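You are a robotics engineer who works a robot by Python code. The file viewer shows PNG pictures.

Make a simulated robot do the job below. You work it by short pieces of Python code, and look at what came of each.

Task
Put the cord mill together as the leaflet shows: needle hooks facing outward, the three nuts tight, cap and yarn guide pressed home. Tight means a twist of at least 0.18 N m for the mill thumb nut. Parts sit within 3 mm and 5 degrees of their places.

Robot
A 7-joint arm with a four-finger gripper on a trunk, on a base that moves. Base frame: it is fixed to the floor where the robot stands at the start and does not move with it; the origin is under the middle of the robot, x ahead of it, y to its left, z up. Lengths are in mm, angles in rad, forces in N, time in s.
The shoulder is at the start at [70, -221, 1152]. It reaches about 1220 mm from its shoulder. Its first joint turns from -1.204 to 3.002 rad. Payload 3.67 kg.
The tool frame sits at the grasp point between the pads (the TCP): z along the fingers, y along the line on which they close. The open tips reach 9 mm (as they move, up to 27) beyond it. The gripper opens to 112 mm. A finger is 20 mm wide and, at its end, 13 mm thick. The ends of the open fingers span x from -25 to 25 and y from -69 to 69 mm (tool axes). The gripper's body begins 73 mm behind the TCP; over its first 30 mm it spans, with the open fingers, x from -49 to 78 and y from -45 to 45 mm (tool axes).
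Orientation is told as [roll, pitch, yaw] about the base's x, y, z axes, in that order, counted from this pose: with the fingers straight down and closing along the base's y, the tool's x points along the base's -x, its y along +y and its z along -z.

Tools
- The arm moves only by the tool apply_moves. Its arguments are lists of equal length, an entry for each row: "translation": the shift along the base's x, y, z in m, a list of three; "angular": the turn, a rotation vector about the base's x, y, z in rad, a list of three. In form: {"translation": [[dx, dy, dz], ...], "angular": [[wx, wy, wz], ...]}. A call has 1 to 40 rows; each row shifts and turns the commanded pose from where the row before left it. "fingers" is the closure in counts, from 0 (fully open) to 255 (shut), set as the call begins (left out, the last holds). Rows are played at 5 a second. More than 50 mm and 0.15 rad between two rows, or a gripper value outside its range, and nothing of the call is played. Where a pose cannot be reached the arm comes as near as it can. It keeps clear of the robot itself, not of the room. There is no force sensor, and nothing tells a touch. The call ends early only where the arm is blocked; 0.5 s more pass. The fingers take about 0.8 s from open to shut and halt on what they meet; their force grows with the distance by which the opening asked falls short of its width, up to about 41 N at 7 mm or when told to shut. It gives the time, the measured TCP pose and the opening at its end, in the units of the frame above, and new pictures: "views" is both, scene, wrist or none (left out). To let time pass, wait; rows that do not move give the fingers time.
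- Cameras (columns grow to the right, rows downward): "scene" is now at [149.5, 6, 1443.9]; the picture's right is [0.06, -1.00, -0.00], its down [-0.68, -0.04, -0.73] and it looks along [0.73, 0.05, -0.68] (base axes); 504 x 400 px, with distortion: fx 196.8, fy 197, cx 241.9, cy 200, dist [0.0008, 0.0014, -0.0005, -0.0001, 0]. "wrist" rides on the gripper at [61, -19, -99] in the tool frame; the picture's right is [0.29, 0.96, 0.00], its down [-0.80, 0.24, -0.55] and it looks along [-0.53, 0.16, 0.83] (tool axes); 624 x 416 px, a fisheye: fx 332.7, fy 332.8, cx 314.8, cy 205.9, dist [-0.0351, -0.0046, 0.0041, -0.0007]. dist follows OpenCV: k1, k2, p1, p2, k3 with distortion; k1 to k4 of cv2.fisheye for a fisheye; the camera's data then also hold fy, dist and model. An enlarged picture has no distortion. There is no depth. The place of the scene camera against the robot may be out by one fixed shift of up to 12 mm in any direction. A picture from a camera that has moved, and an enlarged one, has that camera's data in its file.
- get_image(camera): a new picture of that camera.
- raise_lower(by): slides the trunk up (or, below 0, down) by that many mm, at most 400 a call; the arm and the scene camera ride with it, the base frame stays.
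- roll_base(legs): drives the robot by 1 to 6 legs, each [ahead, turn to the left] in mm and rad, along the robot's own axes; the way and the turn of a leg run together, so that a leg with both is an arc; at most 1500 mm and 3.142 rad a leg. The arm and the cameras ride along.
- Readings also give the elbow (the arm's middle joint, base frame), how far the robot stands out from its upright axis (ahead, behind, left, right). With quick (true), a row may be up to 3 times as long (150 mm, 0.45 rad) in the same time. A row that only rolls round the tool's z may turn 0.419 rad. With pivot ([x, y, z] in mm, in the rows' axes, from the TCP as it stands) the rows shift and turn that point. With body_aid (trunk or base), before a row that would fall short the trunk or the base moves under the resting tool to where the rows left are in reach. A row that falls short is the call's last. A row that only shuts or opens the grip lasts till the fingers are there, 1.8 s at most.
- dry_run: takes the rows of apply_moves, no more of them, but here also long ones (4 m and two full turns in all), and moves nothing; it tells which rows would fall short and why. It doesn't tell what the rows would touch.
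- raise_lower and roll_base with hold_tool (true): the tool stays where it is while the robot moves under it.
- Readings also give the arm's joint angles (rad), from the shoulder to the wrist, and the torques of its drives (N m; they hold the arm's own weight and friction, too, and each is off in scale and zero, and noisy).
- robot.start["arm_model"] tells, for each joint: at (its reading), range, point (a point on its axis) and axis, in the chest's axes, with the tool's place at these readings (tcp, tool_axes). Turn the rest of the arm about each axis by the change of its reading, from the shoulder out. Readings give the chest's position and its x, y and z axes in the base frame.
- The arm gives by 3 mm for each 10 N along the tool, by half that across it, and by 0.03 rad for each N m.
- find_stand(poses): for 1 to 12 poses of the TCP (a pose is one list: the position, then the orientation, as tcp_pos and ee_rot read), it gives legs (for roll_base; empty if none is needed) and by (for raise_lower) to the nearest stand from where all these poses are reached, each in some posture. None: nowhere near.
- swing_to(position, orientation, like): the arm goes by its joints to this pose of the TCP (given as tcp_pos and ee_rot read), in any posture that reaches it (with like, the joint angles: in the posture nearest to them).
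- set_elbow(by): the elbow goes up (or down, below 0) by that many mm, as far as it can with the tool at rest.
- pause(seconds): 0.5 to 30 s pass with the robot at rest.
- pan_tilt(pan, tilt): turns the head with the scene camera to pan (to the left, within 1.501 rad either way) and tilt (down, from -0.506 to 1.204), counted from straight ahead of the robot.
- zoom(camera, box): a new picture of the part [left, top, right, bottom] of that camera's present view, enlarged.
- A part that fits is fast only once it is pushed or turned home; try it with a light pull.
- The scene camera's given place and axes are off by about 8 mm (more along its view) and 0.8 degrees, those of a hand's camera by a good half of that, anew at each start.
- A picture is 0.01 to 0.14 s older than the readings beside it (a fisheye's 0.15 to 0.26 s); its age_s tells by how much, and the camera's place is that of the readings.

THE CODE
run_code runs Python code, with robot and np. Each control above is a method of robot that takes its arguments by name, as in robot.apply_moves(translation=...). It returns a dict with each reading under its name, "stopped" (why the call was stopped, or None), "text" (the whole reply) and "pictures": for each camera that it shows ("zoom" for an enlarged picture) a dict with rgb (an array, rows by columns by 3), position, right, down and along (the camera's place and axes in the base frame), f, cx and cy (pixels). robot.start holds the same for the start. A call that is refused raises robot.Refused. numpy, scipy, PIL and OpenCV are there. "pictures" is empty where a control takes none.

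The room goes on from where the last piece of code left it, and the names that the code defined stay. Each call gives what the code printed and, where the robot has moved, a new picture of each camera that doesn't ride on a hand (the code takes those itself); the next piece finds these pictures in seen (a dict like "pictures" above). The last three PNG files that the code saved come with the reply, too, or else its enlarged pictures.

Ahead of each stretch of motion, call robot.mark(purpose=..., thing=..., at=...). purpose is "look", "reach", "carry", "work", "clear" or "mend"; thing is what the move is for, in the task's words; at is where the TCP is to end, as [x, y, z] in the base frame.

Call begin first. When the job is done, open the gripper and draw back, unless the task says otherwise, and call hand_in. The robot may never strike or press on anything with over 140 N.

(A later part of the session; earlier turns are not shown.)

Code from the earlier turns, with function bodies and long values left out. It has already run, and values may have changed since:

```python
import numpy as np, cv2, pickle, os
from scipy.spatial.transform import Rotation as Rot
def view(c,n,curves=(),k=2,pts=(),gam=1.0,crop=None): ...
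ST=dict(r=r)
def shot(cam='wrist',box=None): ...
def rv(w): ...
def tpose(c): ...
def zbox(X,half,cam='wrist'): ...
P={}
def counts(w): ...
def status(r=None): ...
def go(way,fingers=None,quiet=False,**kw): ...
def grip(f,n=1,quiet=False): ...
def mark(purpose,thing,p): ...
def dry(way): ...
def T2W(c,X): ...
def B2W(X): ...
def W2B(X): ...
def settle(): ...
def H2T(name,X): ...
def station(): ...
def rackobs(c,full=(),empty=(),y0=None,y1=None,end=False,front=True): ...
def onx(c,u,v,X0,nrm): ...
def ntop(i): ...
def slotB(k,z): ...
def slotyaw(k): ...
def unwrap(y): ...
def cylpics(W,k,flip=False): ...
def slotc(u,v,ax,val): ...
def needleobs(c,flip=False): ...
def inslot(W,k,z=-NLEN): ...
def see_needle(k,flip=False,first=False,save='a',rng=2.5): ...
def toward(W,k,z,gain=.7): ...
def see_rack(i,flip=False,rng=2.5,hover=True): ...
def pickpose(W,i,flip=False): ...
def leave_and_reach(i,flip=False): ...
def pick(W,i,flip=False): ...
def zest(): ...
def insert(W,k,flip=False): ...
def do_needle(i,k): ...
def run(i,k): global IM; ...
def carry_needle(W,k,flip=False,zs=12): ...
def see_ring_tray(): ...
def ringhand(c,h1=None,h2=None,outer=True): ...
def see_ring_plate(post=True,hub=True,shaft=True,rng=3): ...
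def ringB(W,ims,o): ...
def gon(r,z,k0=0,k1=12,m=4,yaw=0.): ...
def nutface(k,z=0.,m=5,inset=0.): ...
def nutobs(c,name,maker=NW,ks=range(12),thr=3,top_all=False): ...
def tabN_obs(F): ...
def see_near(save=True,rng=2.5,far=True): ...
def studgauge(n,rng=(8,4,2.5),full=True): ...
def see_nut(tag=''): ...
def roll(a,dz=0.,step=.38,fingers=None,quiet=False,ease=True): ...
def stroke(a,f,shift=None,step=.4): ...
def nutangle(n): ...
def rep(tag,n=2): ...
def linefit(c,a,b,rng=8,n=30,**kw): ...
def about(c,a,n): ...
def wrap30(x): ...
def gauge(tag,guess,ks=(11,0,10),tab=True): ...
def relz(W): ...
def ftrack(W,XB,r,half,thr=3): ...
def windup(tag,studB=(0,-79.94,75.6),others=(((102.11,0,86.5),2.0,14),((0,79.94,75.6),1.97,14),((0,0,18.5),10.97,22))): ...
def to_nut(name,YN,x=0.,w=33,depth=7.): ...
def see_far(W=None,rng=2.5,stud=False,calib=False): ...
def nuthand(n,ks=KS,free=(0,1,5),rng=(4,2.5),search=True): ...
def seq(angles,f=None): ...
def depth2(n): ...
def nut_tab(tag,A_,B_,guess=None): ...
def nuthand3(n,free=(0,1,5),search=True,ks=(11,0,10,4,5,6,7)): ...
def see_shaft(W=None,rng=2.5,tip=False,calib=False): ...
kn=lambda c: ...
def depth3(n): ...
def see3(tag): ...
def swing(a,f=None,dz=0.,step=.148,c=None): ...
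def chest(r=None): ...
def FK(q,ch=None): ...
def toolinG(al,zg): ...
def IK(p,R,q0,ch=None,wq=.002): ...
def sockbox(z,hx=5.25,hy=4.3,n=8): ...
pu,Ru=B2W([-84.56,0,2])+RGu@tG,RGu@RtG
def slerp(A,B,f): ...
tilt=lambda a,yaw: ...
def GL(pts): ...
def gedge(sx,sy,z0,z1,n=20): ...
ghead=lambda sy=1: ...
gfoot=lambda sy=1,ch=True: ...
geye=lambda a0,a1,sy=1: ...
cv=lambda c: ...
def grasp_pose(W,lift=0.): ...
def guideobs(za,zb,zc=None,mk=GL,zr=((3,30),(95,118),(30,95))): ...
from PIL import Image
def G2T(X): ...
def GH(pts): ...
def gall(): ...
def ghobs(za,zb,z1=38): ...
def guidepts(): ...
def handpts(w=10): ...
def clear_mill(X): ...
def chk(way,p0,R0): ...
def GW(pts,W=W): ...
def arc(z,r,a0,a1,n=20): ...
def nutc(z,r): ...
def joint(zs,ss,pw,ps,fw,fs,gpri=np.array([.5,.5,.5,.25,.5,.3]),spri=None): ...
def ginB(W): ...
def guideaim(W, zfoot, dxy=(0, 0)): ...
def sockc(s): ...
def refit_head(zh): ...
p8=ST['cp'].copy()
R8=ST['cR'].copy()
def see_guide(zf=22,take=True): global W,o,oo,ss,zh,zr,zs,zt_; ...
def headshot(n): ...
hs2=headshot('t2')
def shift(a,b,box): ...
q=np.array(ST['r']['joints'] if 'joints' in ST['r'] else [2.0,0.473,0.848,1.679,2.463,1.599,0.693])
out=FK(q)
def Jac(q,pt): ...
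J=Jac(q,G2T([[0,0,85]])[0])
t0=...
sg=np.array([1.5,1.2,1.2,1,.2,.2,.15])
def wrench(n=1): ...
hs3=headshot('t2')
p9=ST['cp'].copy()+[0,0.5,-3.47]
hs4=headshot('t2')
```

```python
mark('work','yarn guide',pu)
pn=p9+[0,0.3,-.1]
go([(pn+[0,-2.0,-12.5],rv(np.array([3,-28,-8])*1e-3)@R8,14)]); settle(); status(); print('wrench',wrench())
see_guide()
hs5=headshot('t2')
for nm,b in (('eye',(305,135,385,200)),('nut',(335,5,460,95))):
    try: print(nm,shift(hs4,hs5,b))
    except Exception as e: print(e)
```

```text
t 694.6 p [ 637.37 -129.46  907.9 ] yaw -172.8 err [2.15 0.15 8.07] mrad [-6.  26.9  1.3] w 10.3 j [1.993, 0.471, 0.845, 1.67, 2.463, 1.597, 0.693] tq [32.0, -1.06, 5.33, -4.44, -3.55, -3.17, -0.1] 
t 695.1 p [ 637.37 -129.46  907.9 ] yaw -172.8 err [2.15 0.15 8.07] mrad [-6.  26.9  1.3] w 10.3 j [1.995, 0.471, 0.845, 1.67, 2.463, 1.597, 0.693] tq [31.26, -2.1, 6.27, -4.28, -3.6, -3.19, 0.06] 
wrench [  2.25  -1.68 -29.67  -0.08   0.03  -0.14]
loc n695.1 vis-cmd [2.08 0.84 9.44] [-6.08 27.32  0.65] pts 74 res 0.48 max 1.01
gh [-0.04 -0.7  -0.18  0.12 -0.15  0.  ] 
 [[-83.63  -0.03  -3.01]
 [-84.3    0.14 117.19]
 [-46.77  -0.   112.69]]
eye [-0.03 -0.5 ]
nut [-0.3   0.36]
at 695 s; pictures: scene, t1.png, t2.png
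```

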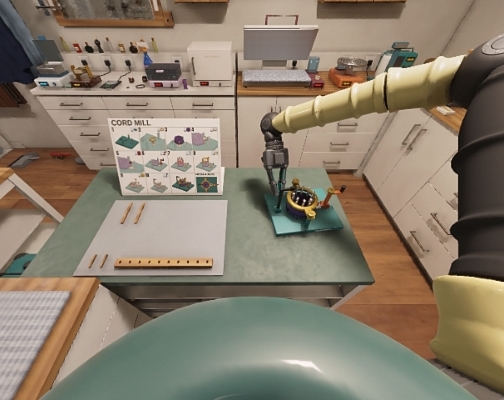

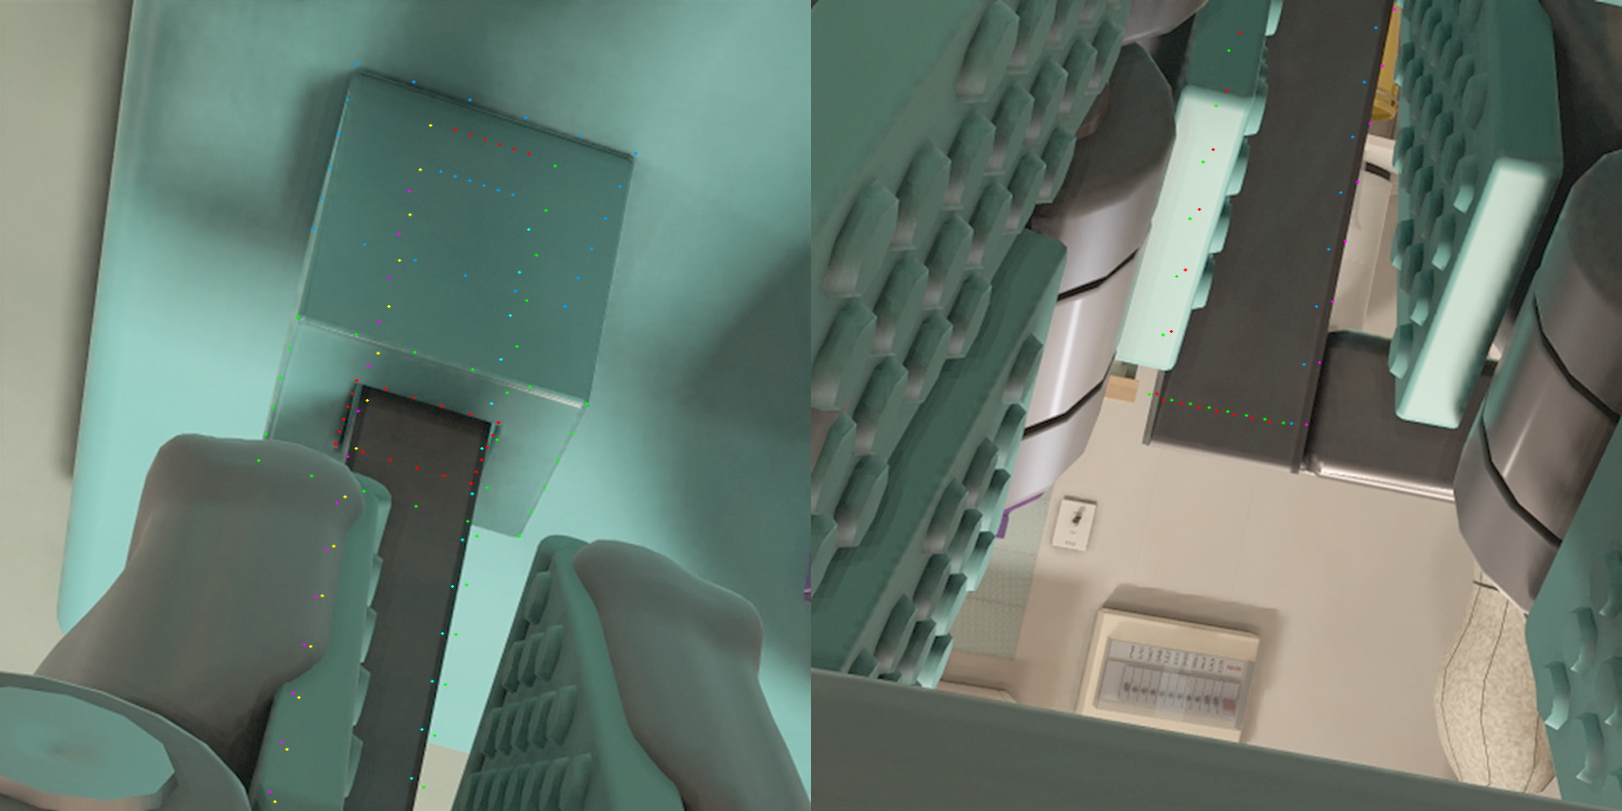

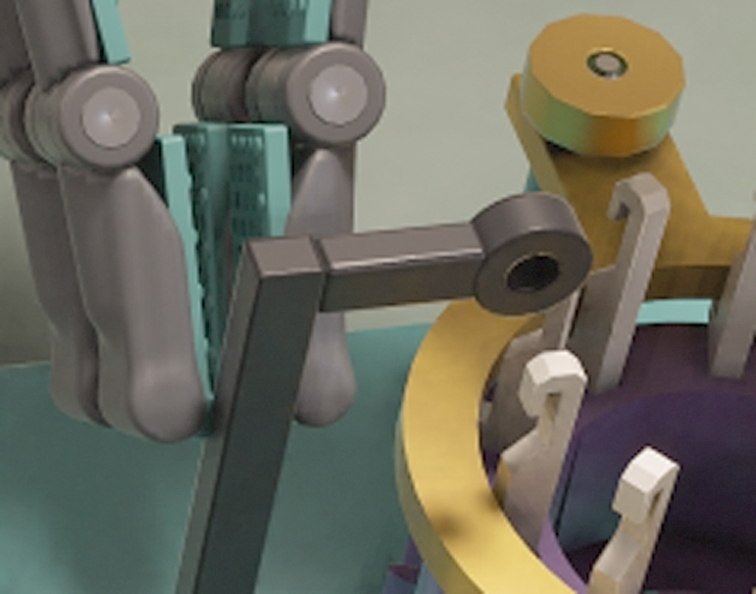

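```python
P['gh'][2]+=2.75
pn2=p9+[0,0.7,-3.0]
go([(pn2+[0,0,1.7],rv(np.array([0,2,0])*1e-3)@R8,14)]); settle(); status(); print('wrench',wrench())
see_guide()
hs6=headshot('t2')
for nm,b in (('eye',(305,135,385,200)),('nut',(335,5,460,95))):
    try: print(nm,shift(hs4,hs6,b))
    except Exception as e: print(e)
```

```text
t 696.5 p [ 637.23 -129.22  907.9 ] yaw -172.7 err [ 2.01 -2.   -3.23] mrad [-5.3 -3.5 -3.6] w 10.3 j [1.998, 0.469, 0.845, 1.676, 2.461, 1.597, 0.695] tq [48.73, -1.65, 17.51, -4.2, 0.48, 1.03, -0.28] 
t 697.0 p [ 637.36 -129.15  907.8 ] yaw -172.7 err [ 2.13 -1.93 -3.33] mrad [-7.  -1.7 -2.3] w 10.3 j [1.997, 0.468, 0.845, 1.674, 2.463, 1.599, 0.695] tq [48.89, -3.41, 17.28, -5.36, 1.1, 1.35, -0.04] 
wrench [ 0.28  1.39  3.94 -0.06  0.07  0.02]
loc n697.0 vis-cmd [ 1.94 -1.43 -2.22] [-6.5  -0.8  -2.48] pts 72 res 0.59 max 1.11
gh [ 0.01 -0.7   2.66  0.12 -0.15  0.  ] 
 [[-83.32  -0.33  -0.45]
 [-84.35   0.11 119.74]
 [-46.81   0.14 115.37]]
eye [-1.75 -0.04]
nut [-0.79 -0.41]
at 697 s; pictures: scene, t1.png, t2.png
```

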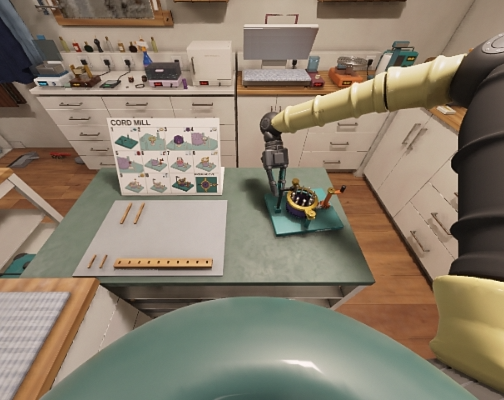

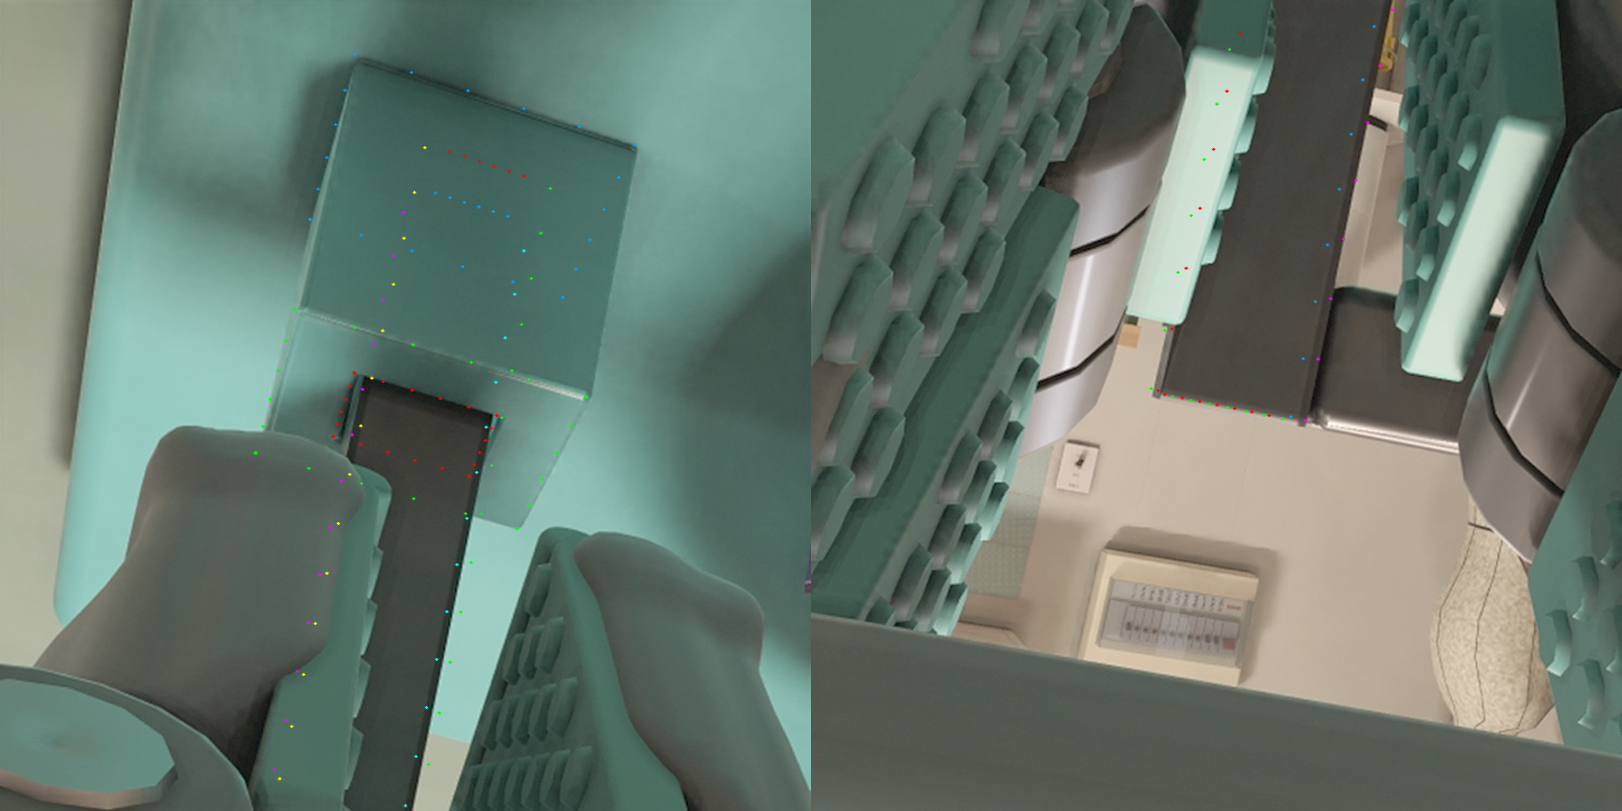

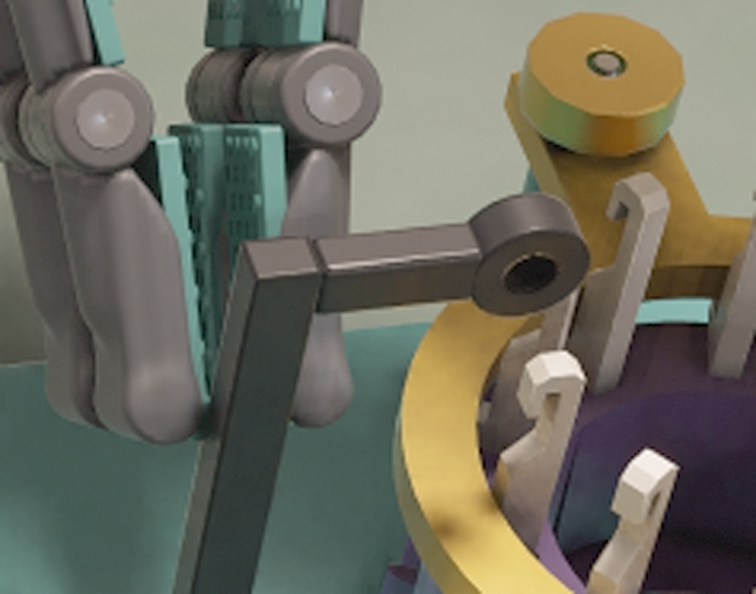

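```python
go([(pn2+[0,-.3,-1.5],R8,14)])
zt=R8[:,2]; pe=pn2-zt*110+[0,0,50]
print(pe); dry([(pn2-zt*45,R8),(pe,R8)])
mark('clear','yarn guide',pe)
grip(counts(26),n=2)
status()
go([(pn2+[0,0,-1.5]-zt*45,R8,70)])
settle(); status()
W=station()
hs7=headshot('t2')
for nm,b in (('eye',(305,135,385,200)),('nut',(335,5,460,95))):
    try: print(nm,shift(hs4,hs7,b))
    except Exception as e: print(e)
Image.fromarray(W['rgb']).resize((1248,832),Image.LANCZOS).save('a.png')
```

```text
t 697.6 p [ 637.43 -129.27  907.7 ] yaw -172.7 err [ 2.2  -1.75 -0.23] mrad [-4.2  1.7 -4. ] w 10.3 j [1.997, 0.469, 0.845, 1.672, 2.463, 1.6, 0.693] tq [45.7, -2.41, 15.17, -4.12, 0.11, 0.58, 0.02] 
[ 708.46 -117.25 1040.91]
every row is in reach
t 698.4 p [ 638.59 -129.18  908.  ] yaw -172.7 err [ 3.37 -1.66  0.07] mrad [-4.2  1.7 -4. ] w 26.0 j [1.993, 0.468, 0.845, 1.672, 2.463, 1.599, 0.691] tq [47.28, -1.41, 16.6, -4.34, 0.46, 0.95, 0.14] 
t 698.4 p [ 638.59 -129.18  908.  ] yaw -172.7 err [ 3.37 -1.66  0.07] mrad [-4.2  1.7 -4. ] w 26.0 j [1.993, 0.468, 0.845, 1.672, 2.463, 1.599, 0.691] tq [47.28, -1.41, 16.6, -4.34, 0.46, 0.95, 0.14] 
t 699.9 p [ 667.27 -125.96  942.4 ] yaw -172.7 err [ 2.08 -2.82  1.14] mrad [-4.2  1.7 -4. ] w 26.0 j [2.011, 0.442, 0.864, 1.587, 2.491, 1.672, 0.665] tq [46.42, -2.11, 15.46, -5.12, 0.53, 1.06, -0.01] 
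t 700.4 p [ 667.11 -125.81  942.  ] yaw -172.7 err [ 1.92 -2.67  0.74] mrad [-4.2  1.7 -4. ] w 26.0 j [2.011, 0.442, 0.864, 1.588, 2.491, 1.67, 0.665] tq [47.75, -2.7, 17.35, -4.86, 0.35, 0.88, 0.15] 
eye [-0.03  0.46]
nut [ 0.18 -0.06]
at 700 s; pictures: scene, t2.png, a.png
```

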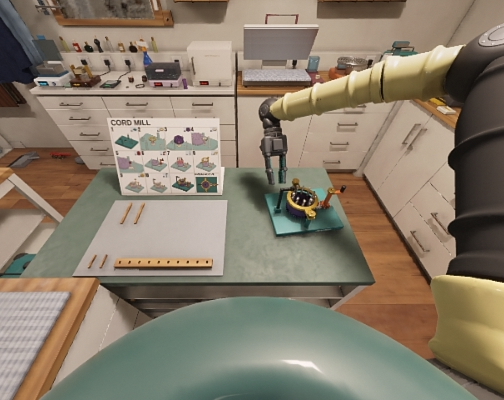

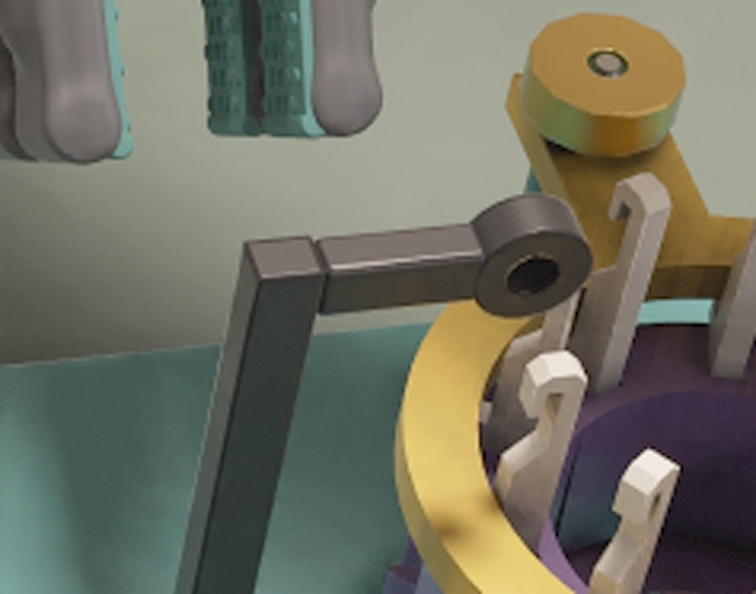

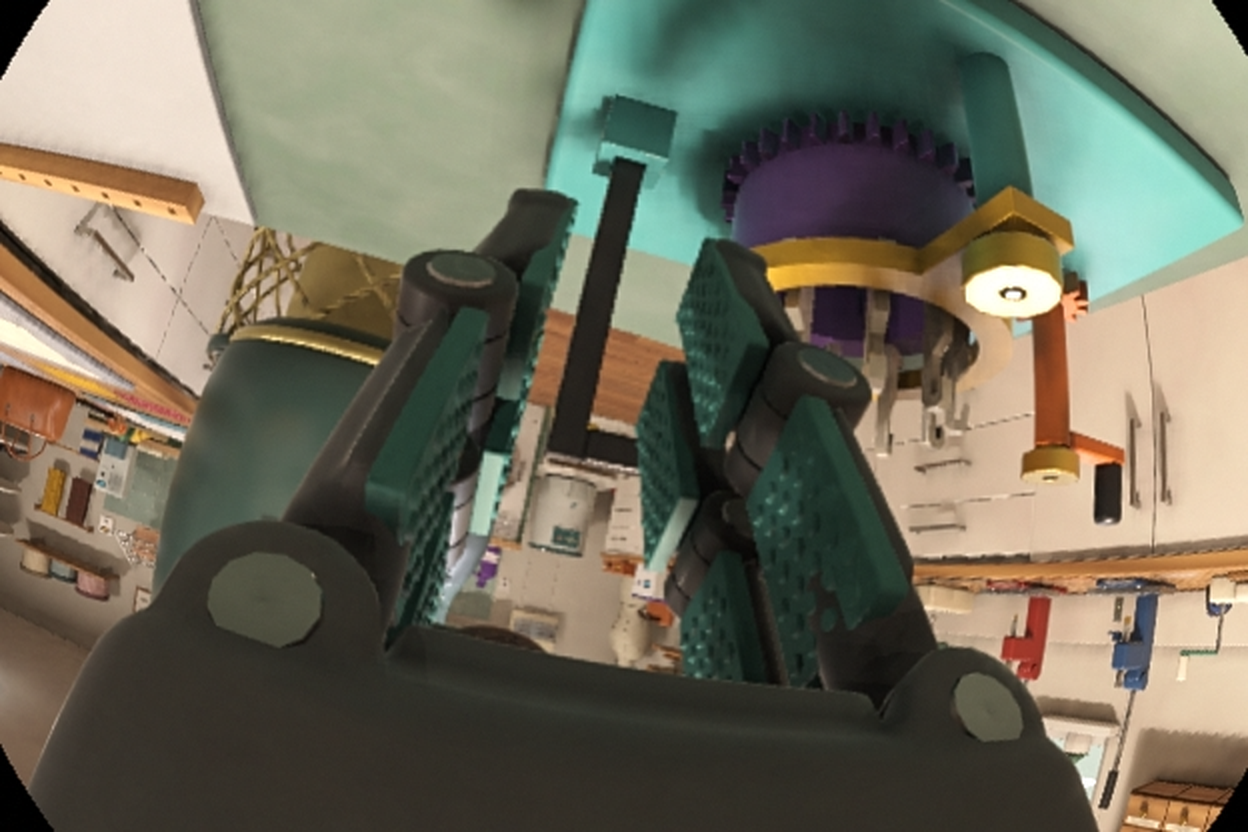

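```python
import linecache
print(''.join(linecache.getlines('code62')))
for nm in ('W23','W24','W25','W26','W27'):
    w=globals()[nm]; p_,R_=tpose(w)
    print(nm,'t',w['t'],'cmd',w['cp'].round(2),'read-cmd',(w['p']-w['cp']).round(2),'vis-cmd',(p_-w['cp']).round(2),'cap bottom in B',W2B(T2W(w,H2T('hk',np.array([[0,0,-16.]]))))[0].round(2))
print(P['hk'],P['kB'],P['iB'],P['capd'])
sc=zbox(B2W([[66,0,30]])[0],9,'scene'); view(sc,'t1',[],k=1.8,gam=.6)
sa=zbox(B2W([[10,0,50]])[0],48,'scene'); view(sa,'t2',[],k=2.4,gam=.7)
```

```text
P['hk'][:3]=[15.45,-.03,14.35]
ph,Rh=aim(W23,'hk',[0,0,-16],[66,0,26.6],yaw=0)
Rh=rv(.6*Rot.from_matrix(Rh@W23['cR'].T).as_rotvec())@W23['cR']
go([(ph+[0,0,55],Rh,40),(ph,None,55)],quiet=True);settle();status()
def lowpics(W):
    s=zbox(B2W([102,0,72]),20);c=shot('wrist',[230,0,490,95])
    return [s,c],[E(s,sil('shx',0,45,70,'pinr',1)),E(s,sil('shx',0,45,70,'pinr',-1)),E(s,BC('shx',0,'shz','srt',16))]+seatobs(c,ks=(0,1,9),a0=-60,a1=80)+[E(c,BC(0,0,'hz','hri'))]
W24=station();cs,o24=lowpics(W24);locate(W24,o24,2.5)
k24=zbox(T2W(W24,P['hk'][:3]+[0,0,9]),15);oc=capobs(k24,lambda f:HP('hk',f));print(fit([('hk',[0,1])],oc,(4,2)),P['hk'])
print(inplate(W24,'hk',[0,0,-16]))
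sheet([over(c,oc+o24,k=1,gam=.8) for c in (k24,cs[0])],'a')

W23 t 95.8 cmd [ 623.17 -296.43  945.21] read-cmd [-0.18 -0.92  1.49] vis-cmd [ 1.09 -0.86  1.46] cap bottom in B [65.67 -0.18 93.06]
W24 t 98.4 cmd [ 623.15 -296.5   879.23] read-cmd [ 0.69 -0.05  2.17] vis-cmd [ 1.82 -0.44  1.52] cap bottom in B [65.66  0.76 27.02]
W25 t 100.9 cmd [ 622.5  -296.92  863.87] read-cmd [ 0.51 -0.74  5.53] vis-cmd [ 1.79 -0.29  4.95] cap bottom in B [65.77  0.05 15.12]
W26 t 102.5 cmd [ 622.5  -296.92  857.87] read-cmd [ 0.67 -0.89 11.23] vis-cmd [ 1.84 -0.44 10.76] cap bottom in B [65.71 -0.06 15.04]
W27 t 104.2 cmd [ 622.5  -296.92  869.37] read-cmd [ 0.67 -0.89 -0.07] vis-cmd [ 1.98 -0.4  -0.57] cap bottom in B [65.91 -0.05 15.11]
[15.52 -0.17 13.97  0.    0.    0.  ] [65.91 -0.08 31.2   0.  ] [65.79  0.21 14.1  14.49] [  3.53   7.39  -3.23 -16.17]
at 700 s; pictures: t1.png, t2.png
```

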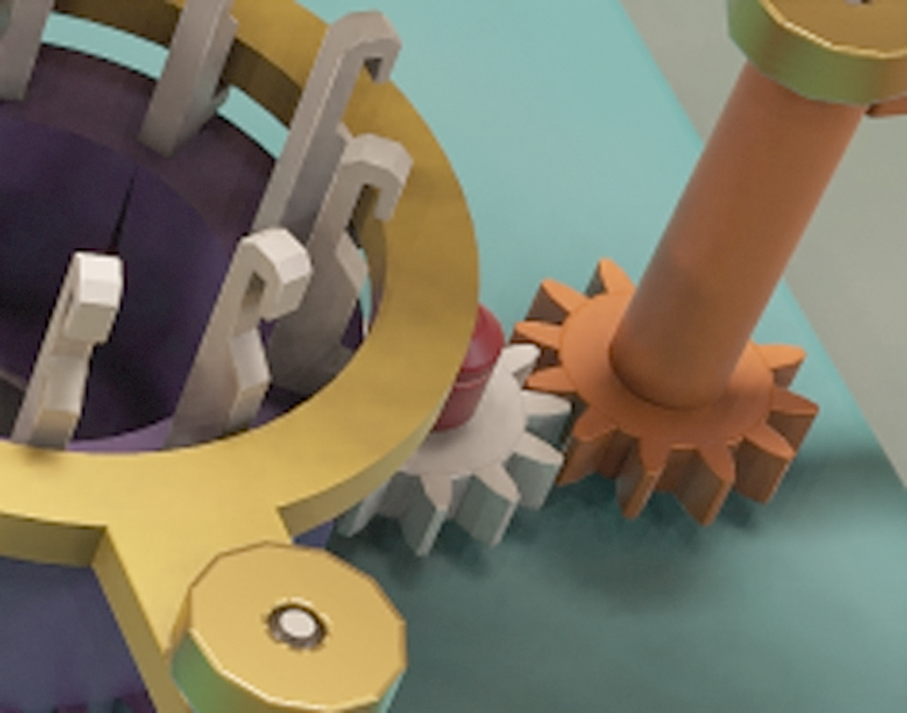

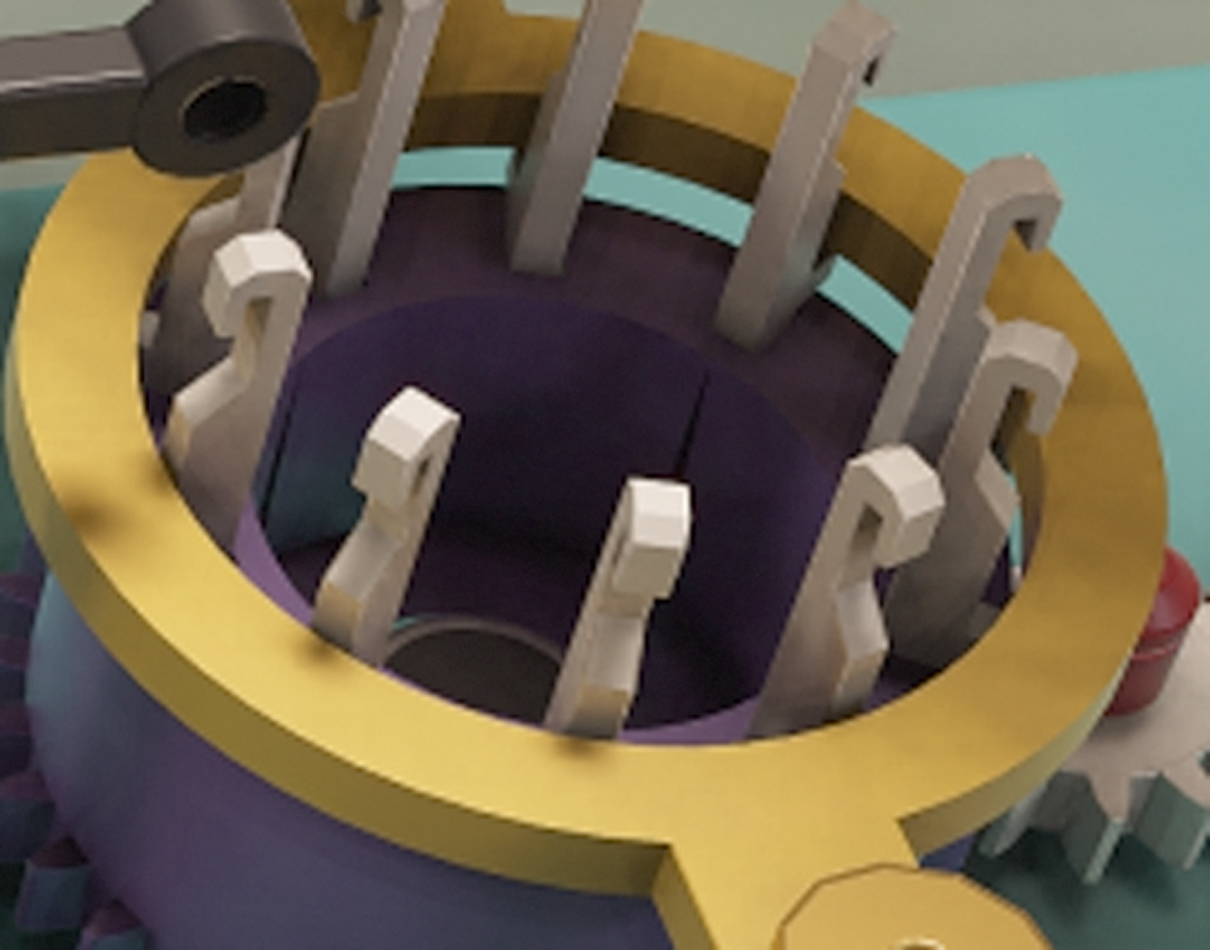

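```python
pe=np.array([700,-115,1045.])
dry([(pe,R8)])
go([(ST['cp']-zt*18+[0,0,14],R8,90),(pe,R8,130)],fingers=0)
settle(); status()
W=station()
Image.fromarray(W['rgb']).resize((1248,832),Image.LANCZOS).save('a.png')
m=shot('scene',[258,170,354,246]); view(m,'t1',[],k=2.6,gam=.8)
l=shot('scene',[160,145,226,200]); view(l,'t2',[],k=2.6,gam=1)
```

```text
every row is in reach
t 702.2 p [ 701.34 -116.34 1044.5 ] yaw -172.4 err [ 1.34 -1.34 -0.5 ] mrad [-2.1  3.  -2. ] w 111.8 j [2.091, 0.407, 0.904, 1.466, 2.566, 1.829, 0.646] tq [46.07, -1.5, 15.85, -7.08, 0.41, 0.99, -0.01] 
t 702.7 p [ 701.54 -115.98 1044.1 ] yaw -172.5 err [ 1.54 -0.98 -0.9 ] mrad [-1.4  3.1 -4.7] w 111.8 j [2.089, 0.405, 0.904, 1.464, 2.566, 1.829, 0.646] tq [47.98, -2.55, 16.16, -6.69, 0.37, 0.89, 0.05]
at 703 s; pictures: scene, a.png, t1.png, t2.png
```

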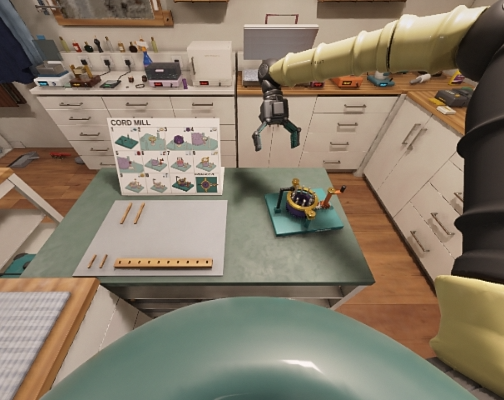

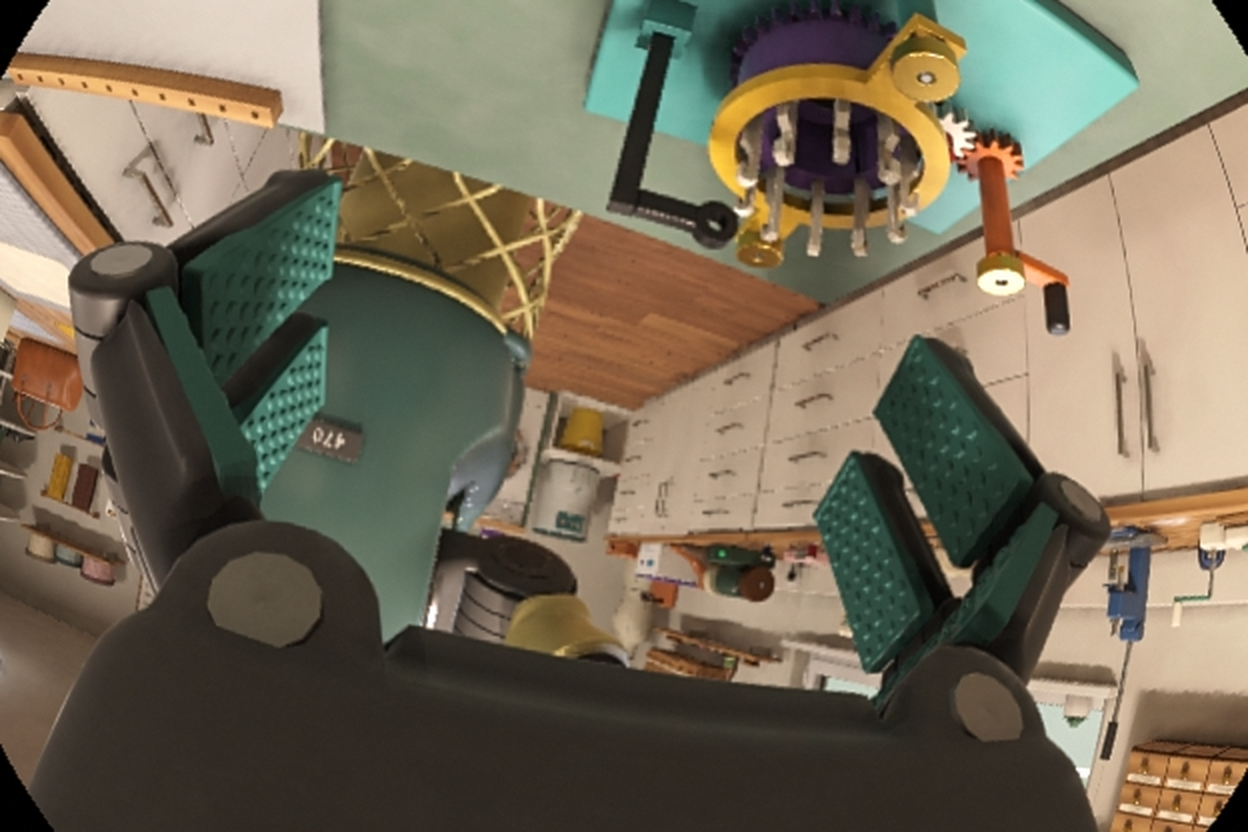

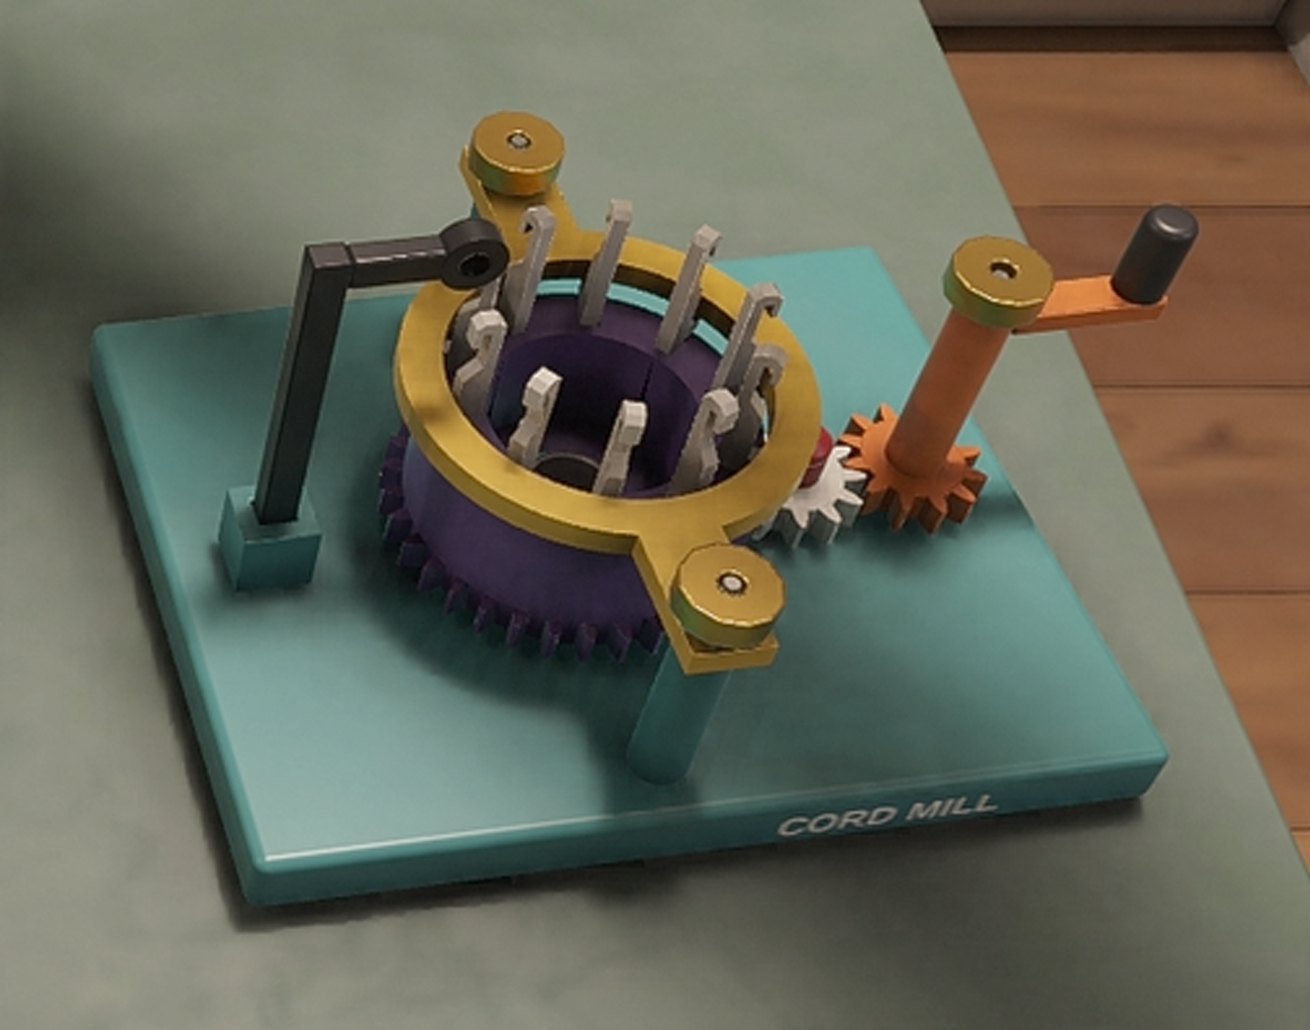

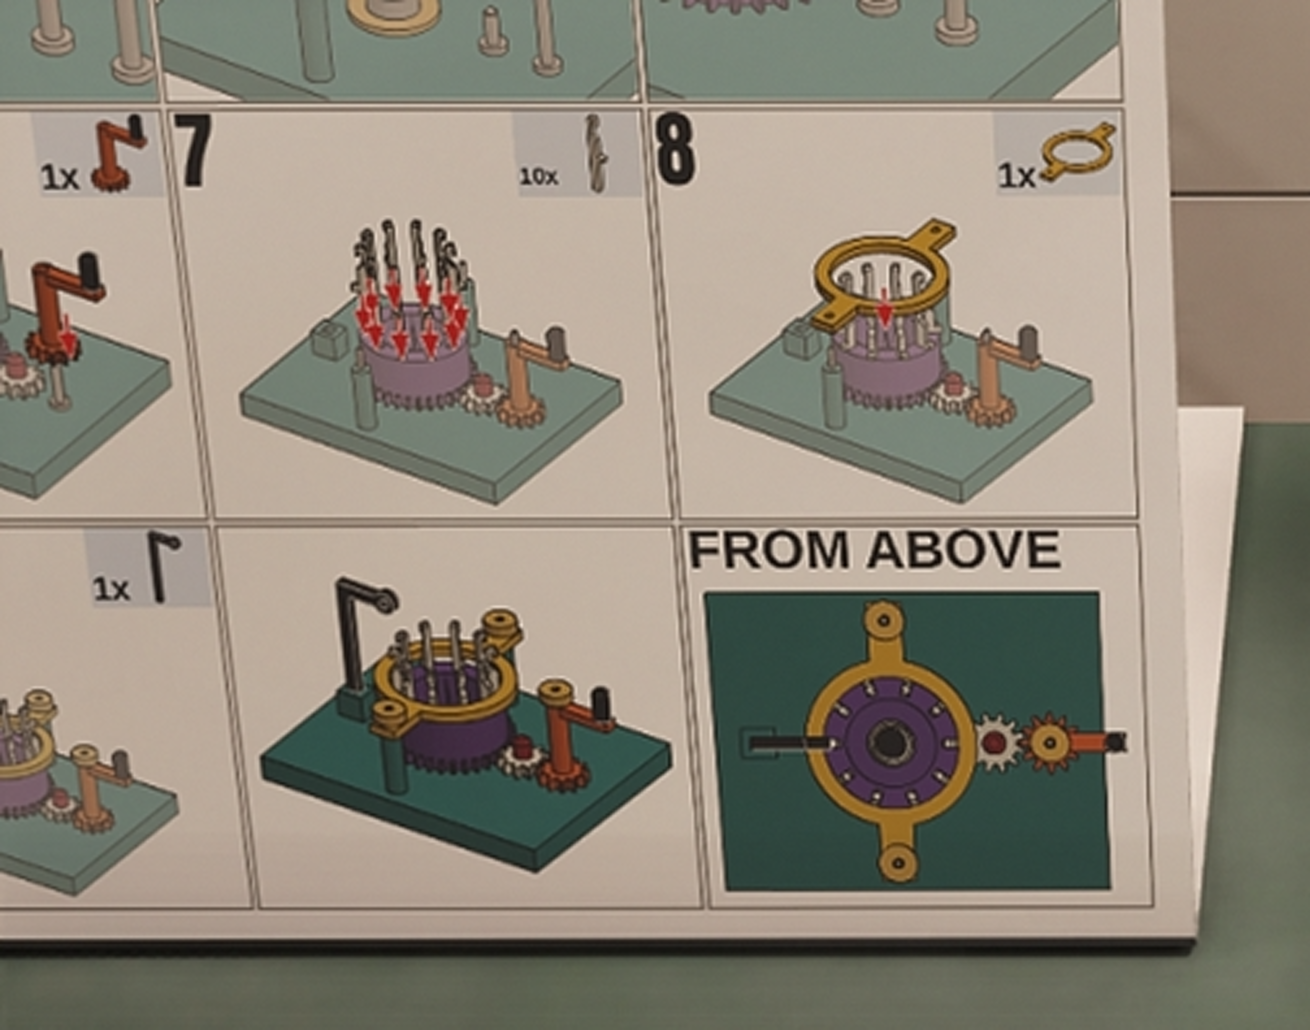

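```python
t=shot('scene',[66,160,236,295]); view(t,'t1',[],k=2.2,gam=1)
z=shot('wrist',[345,0,545,160]); view(z,'t2',[],k=2.2,gam=.8)
```

```text
at 703 s; pictures: t1.png, t2.png
```

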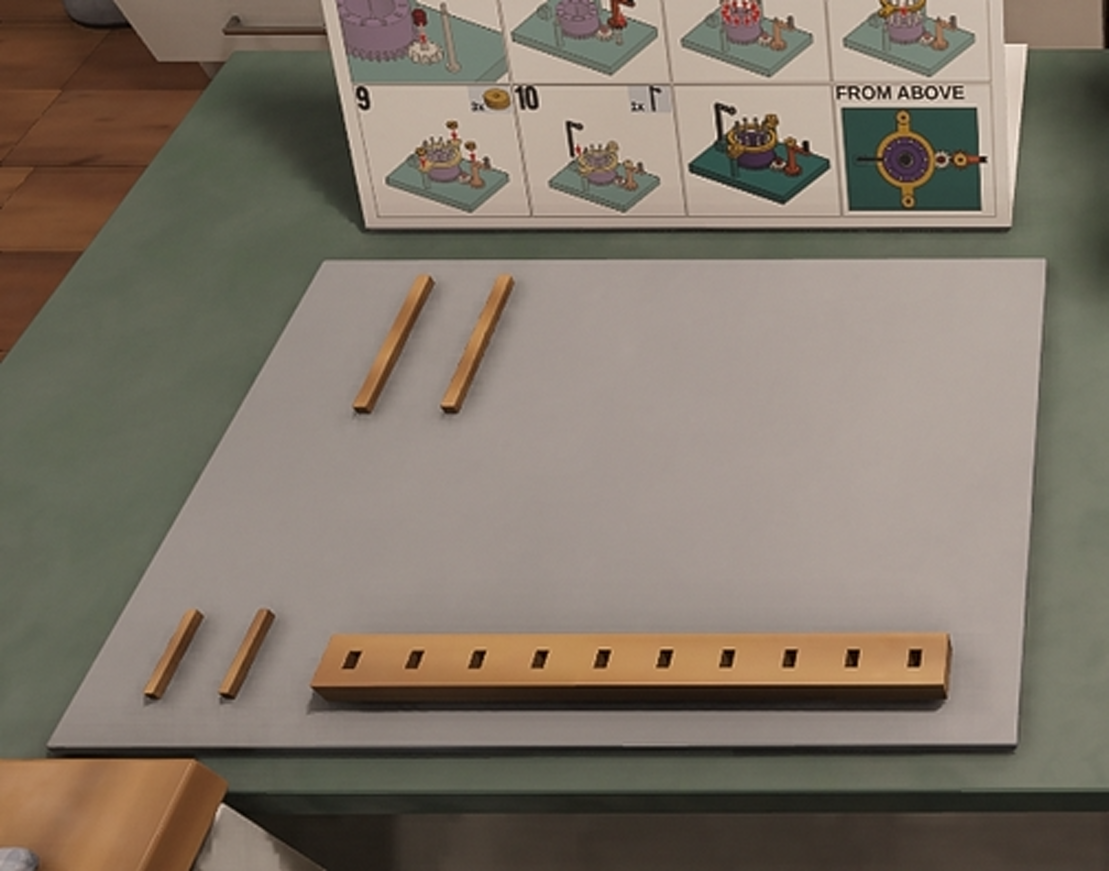

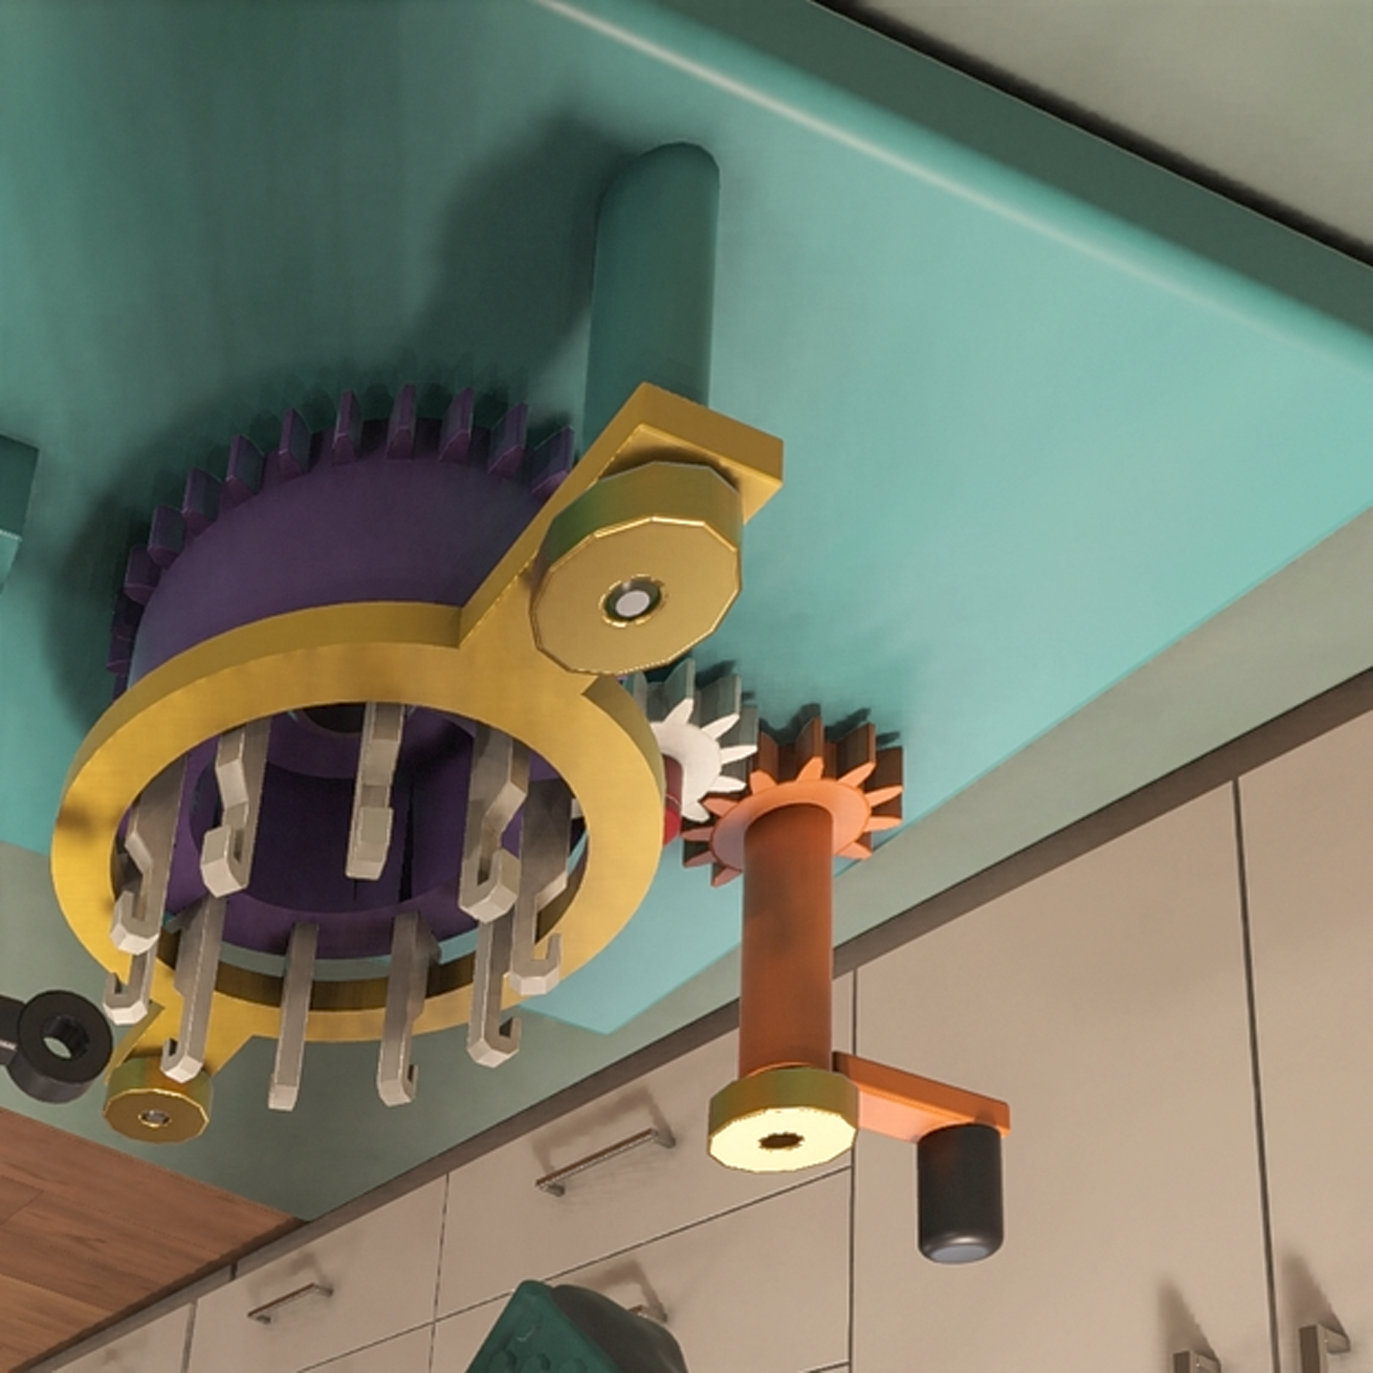

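Request:
hand_in()

```text
Handed in.
```

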